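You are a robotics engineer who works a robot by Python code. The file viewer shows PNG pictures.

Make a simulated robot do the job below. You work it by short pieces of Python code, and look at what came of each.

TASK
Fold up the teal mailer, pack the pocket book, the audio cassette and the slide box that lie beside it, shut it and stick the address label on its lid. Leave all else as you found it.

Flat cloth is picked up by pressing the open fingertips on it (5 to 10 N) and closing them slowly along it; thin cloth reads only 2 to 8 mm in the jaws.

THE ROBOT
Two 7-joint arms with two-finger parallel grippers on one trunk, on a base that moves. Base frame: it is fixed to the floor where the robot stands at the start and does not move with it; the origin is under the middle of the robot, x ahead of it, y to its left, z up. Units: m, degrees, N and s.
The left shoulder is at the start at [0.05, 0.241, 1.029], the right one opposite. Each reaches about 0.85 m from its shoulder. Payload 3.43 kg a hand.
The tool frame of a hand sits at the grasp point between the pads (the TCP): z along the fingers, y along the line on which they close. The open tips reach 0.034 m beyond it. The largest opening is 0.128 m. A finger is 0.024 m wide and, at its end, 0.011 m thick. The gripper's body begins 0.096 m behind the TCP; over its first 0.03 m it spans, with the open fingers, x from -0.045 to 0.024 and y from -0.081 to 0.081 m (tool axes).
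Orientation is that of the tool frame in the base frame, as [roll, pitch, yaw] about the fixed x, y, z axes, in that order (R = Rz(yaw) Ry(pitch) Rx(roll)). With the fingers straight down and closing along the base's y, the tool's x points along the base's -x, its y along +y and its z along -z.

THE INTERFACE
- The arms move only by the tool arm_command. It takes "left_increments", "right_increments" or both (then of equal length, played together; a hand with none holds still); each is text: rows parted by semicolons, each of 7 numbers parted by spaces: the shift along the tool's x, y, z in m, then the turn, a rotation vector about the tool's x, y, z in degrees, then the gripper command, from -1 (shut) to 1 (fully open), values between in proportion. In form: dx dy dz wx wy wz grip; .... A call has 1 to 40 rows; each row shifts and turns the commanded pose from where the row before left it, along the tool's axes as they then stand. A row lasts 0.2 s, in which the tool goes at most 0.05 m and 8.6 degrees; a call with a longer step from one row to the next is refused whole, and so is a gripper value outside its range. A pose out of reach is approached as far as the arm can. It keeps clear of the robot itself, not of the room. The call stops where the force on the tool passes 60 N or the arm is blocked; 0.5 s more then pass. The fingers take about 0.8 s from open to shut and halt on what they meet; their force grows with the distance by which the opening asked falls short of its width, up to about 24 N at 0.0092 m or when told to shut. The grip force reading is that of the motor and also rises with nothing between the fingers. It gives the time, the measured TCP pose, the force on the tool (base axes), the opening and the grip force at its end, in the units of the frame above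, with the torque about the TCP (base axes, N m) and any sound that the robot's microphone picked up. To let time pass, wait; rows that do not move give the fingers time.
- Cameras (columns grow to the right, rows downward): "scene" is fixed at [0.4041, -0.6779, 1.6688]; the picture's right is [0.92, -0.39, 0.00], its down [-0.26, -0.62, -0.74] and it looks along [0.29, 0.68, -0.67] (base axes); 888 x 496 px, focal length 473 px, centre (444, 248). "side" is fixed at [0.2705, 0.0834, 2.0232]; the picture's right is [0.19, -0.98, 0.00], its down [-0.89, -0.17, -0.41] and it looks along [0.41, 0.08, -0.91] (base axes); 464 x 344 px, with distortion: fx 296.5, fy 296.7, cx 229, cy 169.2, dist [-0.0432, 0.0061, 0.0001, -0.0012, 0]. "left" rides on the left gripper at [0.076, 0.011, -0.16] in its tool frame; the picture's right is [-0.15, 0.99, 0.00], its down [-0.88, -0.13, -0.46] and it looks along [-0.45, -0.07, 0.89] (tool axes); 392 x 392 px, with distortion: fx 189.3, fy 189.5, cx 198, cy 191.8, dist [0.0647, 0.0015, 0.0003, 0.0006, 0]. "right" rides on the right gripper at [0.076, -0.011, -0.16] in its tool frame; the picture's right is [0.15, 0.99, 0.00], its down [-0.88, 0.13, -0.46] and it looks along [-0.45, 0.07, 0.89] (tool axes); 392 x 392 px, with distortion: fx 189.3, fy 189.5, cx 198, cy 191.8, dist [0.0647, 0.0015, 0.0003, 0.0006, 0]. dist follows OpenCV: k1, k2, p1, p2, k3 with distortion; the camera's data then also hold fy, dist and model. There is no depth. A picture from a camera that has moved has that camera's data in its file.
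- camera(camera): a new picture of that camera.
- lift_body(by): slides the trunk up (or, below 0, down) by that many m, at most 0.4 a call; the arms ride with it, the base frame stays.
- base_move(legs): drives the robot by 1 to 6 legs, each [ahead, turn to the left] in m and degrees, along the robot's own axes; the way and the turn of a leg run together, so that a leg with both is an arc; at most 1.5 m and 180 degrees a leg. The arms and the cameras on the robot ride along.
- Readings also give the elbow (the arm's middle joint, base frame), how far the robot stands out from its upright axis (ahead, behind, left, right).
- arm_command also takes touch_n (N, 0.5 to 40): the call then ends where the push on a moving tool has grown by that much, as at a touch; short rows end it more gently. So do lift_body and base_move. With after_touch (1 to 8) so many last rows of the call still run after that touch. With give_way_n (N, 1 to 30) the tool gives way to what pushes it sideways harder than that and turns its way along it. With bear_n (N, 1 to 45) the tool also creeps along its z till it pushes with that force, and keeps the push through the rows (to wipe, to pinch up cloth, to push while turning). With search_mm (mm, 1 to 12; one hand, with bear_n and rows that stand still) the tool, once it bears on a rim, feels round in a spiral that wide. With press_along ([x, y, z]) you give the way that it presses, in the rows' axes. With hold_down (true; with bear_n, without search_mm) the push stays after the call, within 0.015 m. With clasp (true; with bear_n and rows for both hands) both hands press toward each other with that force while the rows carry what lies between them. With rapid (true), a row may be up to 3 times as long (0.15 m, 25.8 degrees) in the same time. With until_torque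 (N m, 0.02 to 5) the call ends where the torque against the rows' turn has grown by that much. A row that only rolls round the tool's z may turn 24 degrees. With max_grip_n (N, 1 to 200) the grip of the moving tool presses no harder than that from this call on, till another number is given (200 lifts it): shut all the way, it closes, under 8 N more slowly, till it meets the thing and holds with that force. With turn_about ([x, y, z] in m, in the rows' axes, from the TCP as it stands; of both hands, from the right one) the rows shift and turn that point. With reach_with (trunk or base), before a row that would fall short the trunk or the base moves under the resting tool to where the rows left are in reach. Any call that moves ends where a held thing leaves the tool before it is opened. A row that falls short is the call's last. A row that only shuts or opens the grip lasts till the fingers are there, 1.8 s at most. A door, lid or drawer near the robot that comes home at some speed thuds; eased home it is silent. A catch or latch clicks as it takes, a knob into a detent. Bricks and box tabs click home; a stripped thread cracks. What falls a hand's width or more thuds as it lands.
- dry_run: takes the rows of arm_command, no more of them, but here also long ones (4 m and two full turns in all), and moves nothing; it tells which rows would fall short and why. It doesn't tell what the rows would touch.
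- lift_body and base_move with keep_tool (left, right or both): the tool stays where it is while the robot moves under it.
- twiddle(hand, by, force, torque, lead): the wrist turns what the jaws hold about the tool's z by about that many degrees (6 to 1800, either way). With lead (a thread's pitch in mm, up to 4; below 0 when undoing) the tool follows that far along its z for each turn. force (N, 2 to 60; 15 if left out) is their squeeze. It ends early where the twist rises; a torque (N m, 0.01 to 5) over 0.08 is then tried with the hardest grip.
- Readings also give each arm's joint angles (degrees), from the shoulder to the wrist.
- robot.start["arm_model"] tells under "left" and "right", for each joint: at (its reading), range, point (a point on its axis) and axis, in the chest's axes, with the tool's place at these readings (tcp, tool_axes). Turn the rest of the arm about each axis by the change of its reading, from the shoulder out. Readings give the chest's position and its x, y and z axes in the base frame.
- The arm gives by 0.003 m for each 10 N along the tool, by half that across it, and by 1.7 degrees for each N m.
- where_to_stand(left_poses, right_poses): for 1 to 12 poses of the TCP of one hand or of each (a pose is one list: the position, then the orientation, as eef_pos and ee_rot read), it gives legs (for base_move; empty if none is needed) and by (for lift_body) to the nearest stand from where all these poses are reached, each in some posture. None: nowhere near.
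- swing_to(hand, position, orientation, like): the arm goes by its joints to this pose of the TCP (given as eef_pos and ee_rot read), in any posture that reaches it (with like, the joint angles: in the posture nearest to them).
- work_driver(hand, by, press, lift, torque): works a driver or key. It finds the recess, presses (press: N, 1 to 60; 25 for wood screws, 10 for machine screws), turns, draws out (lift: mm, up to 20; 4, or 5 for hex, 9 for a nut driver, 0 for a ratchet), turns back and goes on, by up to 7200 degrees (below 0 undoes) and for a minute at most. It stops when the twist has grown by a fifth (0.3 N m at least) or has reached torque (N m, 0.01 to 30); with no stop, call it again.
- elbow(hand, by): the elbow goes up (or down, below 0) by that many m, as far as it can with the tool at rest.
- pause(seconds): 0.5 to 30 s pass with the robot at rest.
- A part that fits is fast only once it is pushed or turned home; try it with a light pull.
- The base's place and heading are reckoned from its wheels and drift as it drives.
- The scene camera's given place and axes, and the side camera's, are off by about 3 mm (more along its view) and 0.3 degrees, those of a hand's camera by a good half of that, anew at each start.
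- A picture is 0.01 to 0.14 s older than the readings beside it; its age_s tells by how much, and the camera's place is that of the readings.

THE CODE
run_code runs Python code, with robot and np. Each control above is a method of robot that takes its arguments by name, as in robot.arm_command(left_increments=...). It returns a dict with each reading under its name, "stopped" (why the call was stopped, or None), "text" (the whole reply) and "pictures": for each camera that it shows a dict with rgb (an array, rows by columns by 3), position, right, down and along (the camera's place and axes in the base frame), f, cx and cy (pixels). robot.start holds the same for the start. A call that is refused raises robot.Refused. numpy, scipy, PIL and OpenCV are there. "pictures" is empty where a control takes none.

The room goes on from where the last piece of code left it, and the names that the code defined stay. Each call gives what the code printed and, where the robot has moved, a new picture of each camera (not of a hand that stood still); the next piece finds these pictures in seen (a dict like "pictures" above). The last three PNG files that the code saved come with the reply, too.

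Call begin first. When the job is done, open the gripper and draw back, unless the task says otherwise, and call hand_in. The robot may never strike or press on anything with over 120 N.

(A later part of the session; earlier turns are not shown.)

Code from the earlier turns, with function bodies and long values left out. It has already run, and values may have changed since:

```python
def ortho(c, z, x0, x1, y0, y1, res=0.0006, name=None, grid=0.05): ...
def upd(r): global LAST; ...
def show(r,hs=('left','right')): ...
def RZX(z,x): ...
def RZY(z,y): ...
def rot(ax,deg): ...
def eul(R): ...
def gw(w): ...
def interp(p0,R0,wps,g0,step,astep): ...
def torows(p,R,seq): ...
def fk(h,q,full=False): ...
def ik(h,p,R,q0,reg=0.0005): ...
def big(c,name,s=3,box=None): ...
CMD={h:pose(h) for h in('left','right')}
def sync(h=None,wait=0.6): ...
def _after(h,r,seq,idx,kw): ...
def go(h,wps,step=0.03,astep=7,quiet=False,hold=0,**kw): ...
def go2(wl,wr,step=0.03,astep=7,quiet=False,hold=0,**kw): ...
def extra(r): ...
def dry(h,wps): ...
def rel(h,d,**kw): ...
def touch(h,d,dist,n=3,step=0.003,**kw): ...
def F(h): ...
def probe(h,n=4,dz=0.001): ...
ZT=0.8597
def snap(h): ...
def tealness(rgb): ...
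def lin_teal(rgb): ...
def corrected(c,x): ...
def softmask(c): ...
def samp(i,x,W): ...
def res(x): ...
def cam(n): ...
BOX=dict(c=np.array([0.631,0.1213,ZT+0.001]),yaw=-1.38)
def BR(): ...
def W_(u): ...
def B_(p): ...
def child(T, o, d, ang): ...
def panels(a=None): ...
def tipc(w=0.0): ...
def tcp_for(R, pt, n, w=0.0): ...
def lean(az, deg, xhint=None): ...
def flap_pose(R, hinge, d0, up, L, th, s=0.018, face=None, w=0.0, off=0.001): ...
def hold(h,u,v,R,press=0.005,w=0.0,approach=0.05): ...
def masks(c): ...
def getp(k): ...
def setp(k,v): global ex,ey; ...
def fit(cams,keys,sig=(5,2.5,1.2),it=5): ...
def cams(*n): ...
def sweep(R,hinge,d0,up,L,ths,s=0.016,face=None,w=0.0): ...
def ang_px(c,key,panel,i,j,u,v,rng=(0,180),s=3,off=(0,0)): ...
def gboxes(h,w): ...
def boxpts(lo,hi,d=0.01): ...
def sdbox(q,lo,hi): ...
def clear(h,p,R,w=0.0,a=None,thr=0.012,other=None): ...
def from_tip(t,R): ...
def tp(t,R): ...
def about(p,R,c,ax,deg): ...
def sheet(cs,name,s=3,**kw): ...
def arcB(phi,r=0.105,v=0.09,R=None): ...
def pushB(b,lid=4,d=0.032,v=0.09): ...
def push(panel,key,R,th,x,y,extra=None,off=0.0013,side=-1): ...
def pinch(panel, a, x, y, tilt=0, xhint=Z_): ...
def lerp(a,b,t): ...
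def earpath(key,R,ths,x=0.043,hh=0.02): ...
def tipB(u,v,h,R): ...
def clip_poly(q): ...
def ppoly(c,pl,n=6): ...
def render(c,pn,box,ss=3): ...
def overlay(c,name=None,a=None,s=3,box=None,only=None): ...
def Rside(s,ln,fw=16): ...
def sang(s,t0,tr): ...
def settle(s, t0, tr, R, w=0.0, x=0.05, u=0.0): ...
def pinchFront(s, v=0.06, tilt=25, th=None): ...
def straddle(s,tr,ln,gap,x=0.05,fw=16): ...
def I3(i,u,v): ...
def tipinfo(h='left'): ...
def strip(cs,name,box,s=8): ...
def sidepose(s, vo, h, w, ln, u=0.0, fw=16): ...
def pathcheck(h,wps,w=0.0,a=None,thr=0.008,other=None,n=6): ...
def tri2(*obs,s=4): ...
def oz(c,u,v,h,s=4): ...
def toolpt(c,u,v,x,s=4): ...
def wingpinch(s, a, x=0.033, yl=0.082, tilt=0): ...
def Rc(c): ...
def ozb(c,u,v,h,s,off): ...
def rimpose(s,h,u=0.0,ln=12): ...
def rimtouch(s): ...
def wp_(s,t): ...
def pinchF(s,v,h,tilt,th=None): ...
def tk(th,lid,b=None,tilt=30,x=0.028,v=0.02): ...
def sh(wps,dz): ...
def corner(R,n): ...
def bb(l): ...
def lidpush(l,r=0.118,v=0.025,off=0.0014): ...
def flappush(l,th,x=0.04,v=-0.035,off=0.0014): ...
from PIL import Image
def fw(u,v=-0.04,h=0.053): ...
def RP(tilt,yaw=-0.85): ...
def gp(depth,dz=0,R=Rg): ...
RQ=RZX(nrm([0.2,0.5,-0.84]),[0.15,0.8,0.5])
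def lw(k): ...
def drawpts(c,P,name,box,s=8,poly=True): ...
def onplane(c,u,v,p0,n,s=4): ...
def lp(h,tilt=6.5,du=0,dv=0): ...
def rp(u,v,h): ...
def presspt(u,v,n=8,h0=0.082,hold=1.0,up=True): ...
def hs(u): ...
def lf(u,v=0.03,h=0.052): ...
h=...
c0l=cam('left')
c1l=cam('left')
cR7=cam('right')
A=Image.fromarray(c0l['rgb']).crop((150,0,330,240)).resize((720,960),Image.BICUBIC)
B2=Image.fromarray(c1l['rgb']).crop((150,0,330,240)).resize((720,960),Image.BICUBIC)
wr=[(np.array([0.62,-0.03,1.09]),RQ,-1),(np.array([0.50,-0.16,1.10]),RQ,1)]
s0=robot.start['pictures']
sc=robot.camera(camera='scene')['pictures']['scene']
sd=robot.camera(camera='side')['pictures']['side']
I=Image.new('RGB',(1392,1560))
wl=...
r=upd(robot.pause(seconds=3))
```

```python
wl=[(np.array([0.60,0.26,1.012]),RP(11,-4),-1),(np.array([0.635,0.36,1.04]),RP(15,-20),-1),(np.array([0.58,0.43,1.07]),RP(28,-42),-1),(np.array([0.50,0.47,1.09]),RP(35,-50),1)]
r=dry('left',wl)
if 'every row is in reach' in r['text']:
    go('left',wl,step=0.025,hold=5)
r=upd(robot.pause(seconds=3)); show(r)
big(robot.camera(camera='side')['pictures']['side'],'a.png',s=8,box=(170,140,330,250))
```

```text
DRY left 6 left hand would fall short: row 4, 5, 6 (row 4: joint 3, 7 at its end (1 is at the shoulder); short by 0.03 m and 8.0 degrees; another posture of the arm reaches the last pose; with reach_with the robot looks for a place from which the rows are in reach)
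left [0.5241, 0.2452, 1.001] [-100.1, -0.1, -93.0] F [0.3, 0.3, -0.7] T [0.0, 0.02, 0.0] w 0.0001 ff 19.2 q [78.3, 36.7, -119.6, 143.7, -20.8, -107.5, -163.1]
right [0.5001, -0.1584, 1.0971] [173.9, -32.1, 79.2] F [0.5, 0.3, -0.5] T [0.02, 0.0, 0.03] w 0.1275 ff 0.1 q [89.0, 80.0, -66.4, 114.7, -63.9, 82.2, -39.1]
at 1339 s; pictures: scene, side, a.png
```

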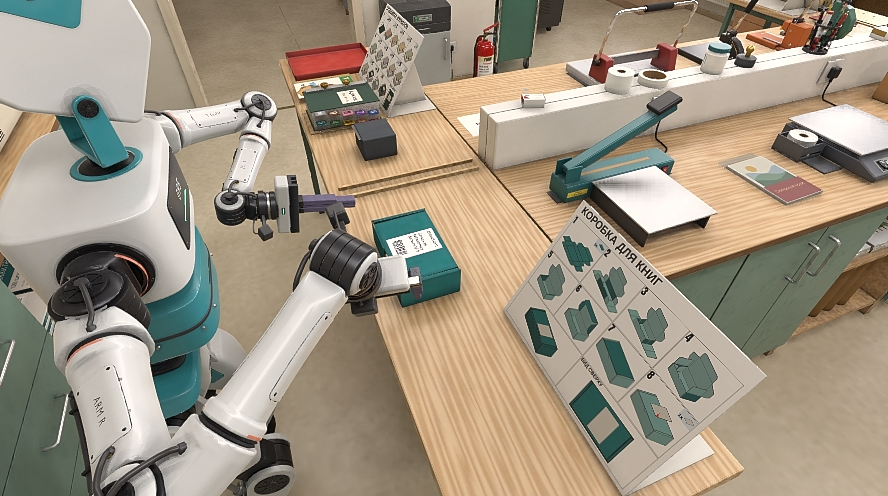

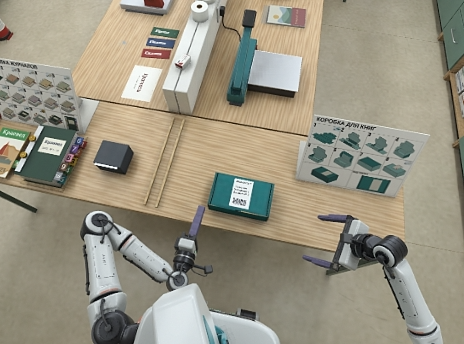

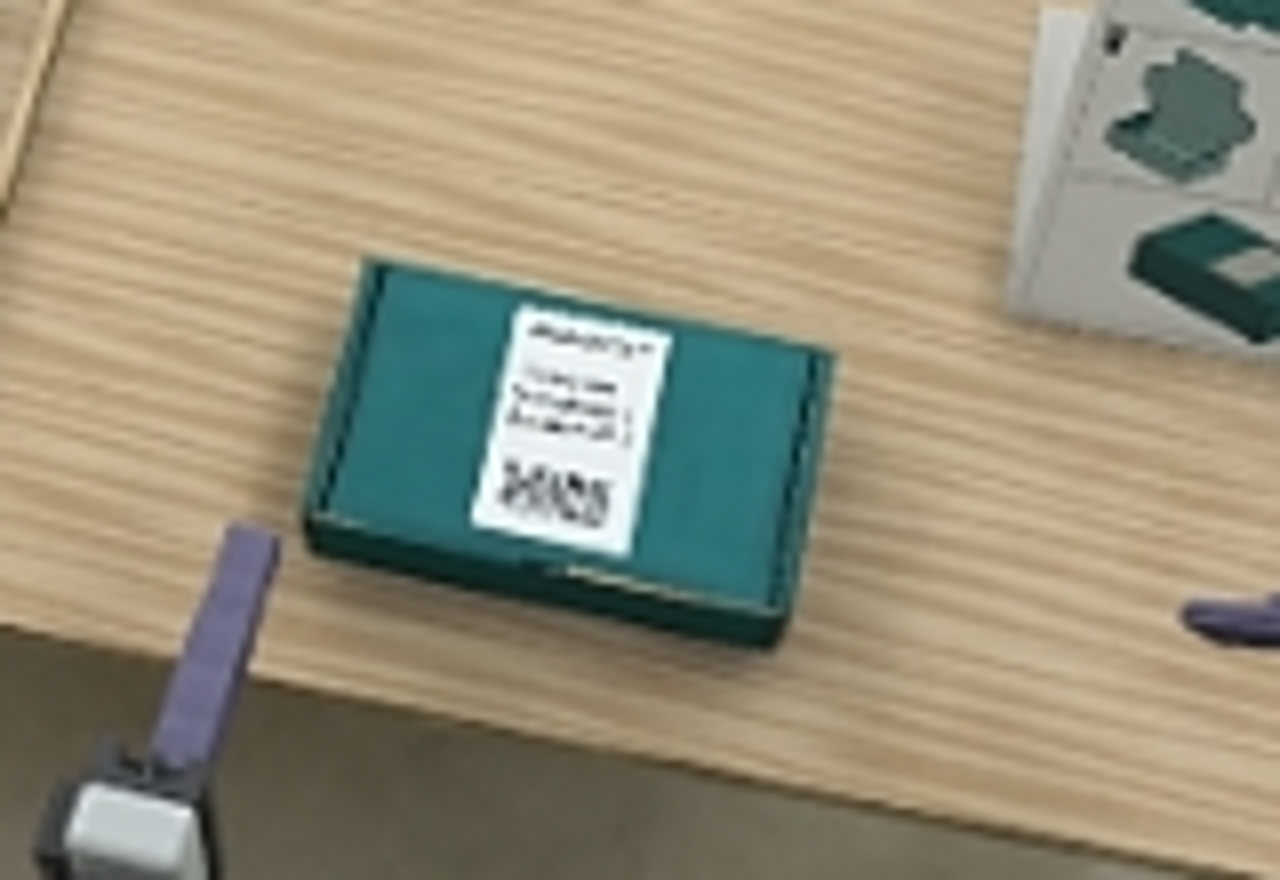

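```python
r=upd(robot.base_move(legs=[[-0.08,0]])); extra(r); print(r['stopped'])
sync(wait=0.5)
p,R=CMD['left']
r=go('left',[(p,R,1)],hold=6)
wl=[(p+np.array([0.03,0.0,-0.02]),R,1),(p+np.array([0.05,0.18,-0.02]),R,1),(p+np.array([0.0,0.33,-0.01]),R,1)]
r=dry('left',wl)
if 'every row is in reach' in r['text']: go('left',wl,step=0.025,hold=3)
r=upd(robot.pause(seconds=5)); show(r); extra(r)
big(robot.camera(camera='scene')['pictures']['scene'],'a.png',s=9,box=(350,195,480,320))
```

```text
None
left [0.4463, 0.2441, 1.0013] [-100.1, -0.1, -93.1] F [0.3, -0.6, -0.2] T [-0.01, 0.0, -0.01] w 0.1282 ff 0.0 q [78.4, 36.6, -119.5, 143.7, -20.6, -107.5, -163.1]
DRY left 5 every row is in reach
left [0.4438, 0.5743, 0.9906] [-100.1, -0.2, -93.1] F [0.4, -1.3, -0.1] T [-0.01, -0.03, 0.01] w 0.1282 ff 0.0 q [88.3, 113.3, -123.0, 126.1, -69.7, -22.5, -126.7]
left [0.4437, 0.5745, 0.9906] [-100.1, -0.1, -93.1] F [-0.4, 0.3, 0.1] T [0.0, 0.03, -0.03] w 0.1282 ff 0.0 q [88.3, 113.3, -123.0, 126.1, -69.8, -22.5, -126.7]
right [0.4211, -0.1589, 1.0983] [173.9, -32.1, 79.3] F [-0.6, 0.7, -0.7] T [-0.01, 0.0, 0.02] w 0.1275 ff 0.1 q [88.5, 80.3, -66.8, 115.1, -64.1, 81.5, -39.4]
at 1353 s; pictures: scene, right, left, side, a.png
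```

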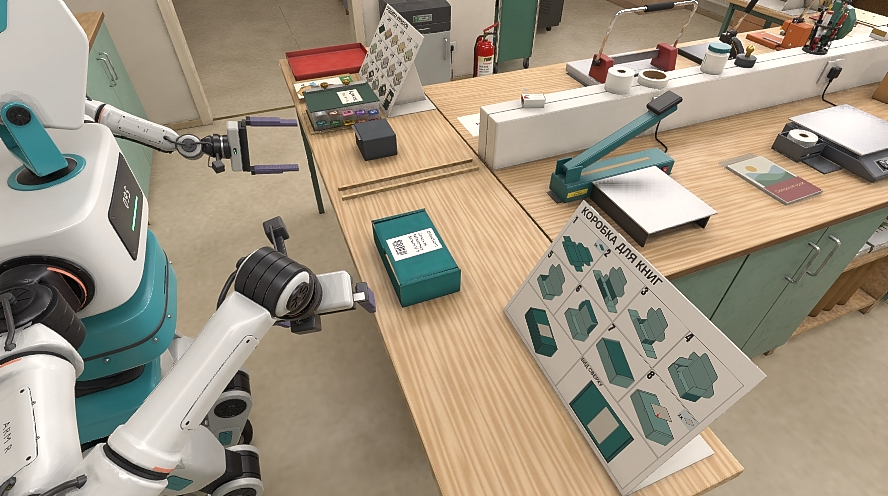

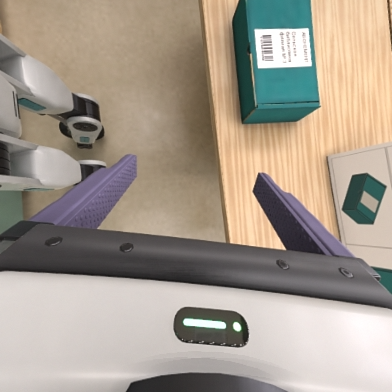

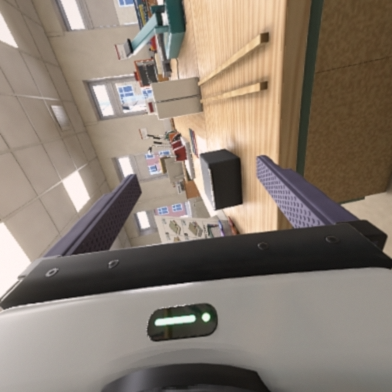

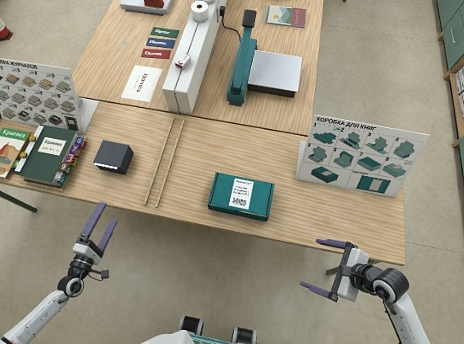

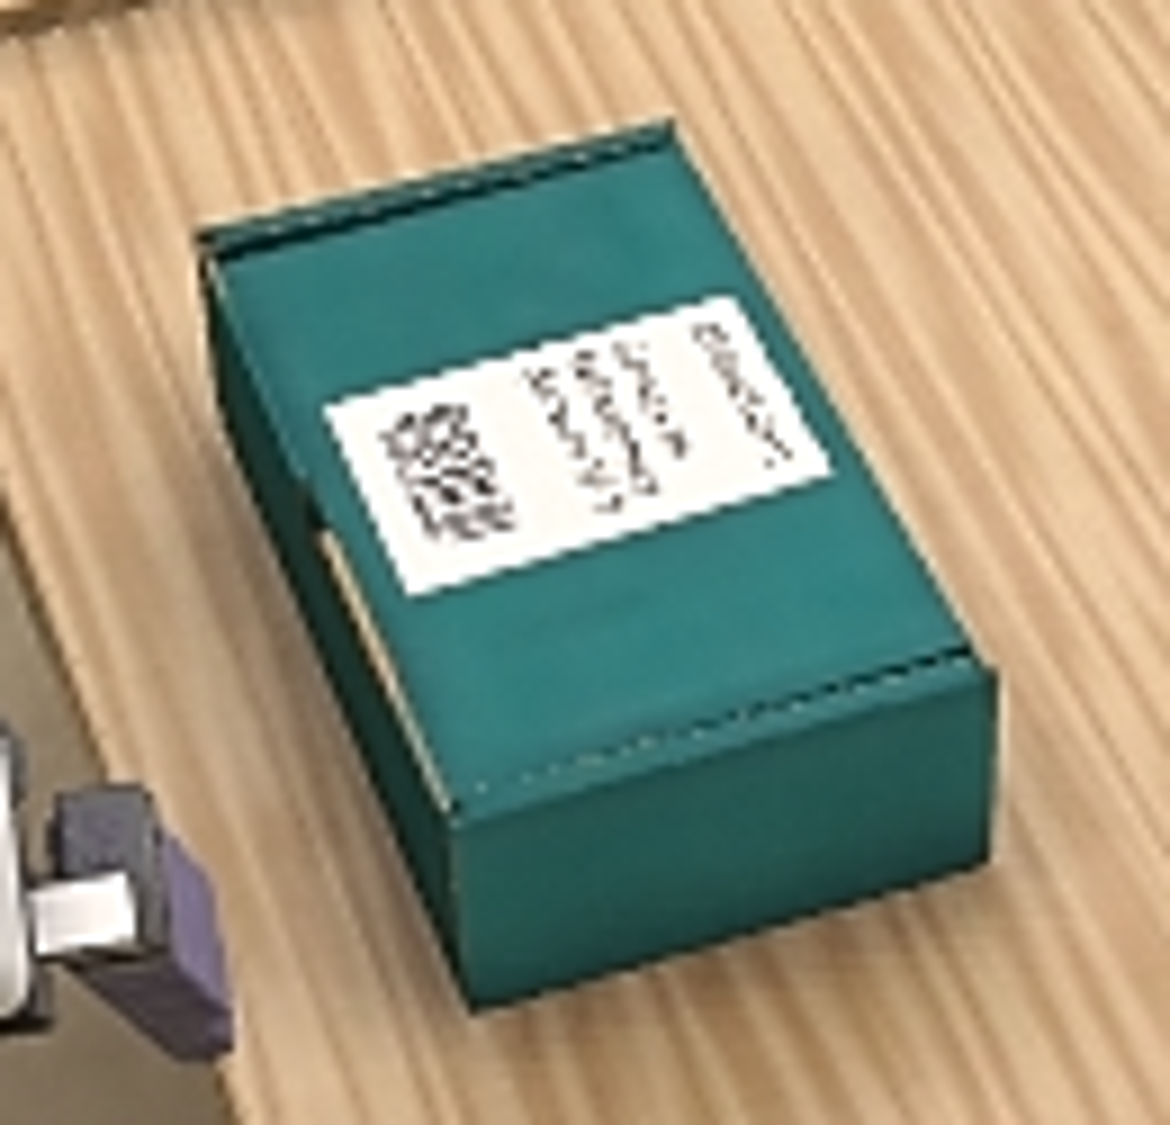

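Request:
hand_in()

```text
Handed in.
```

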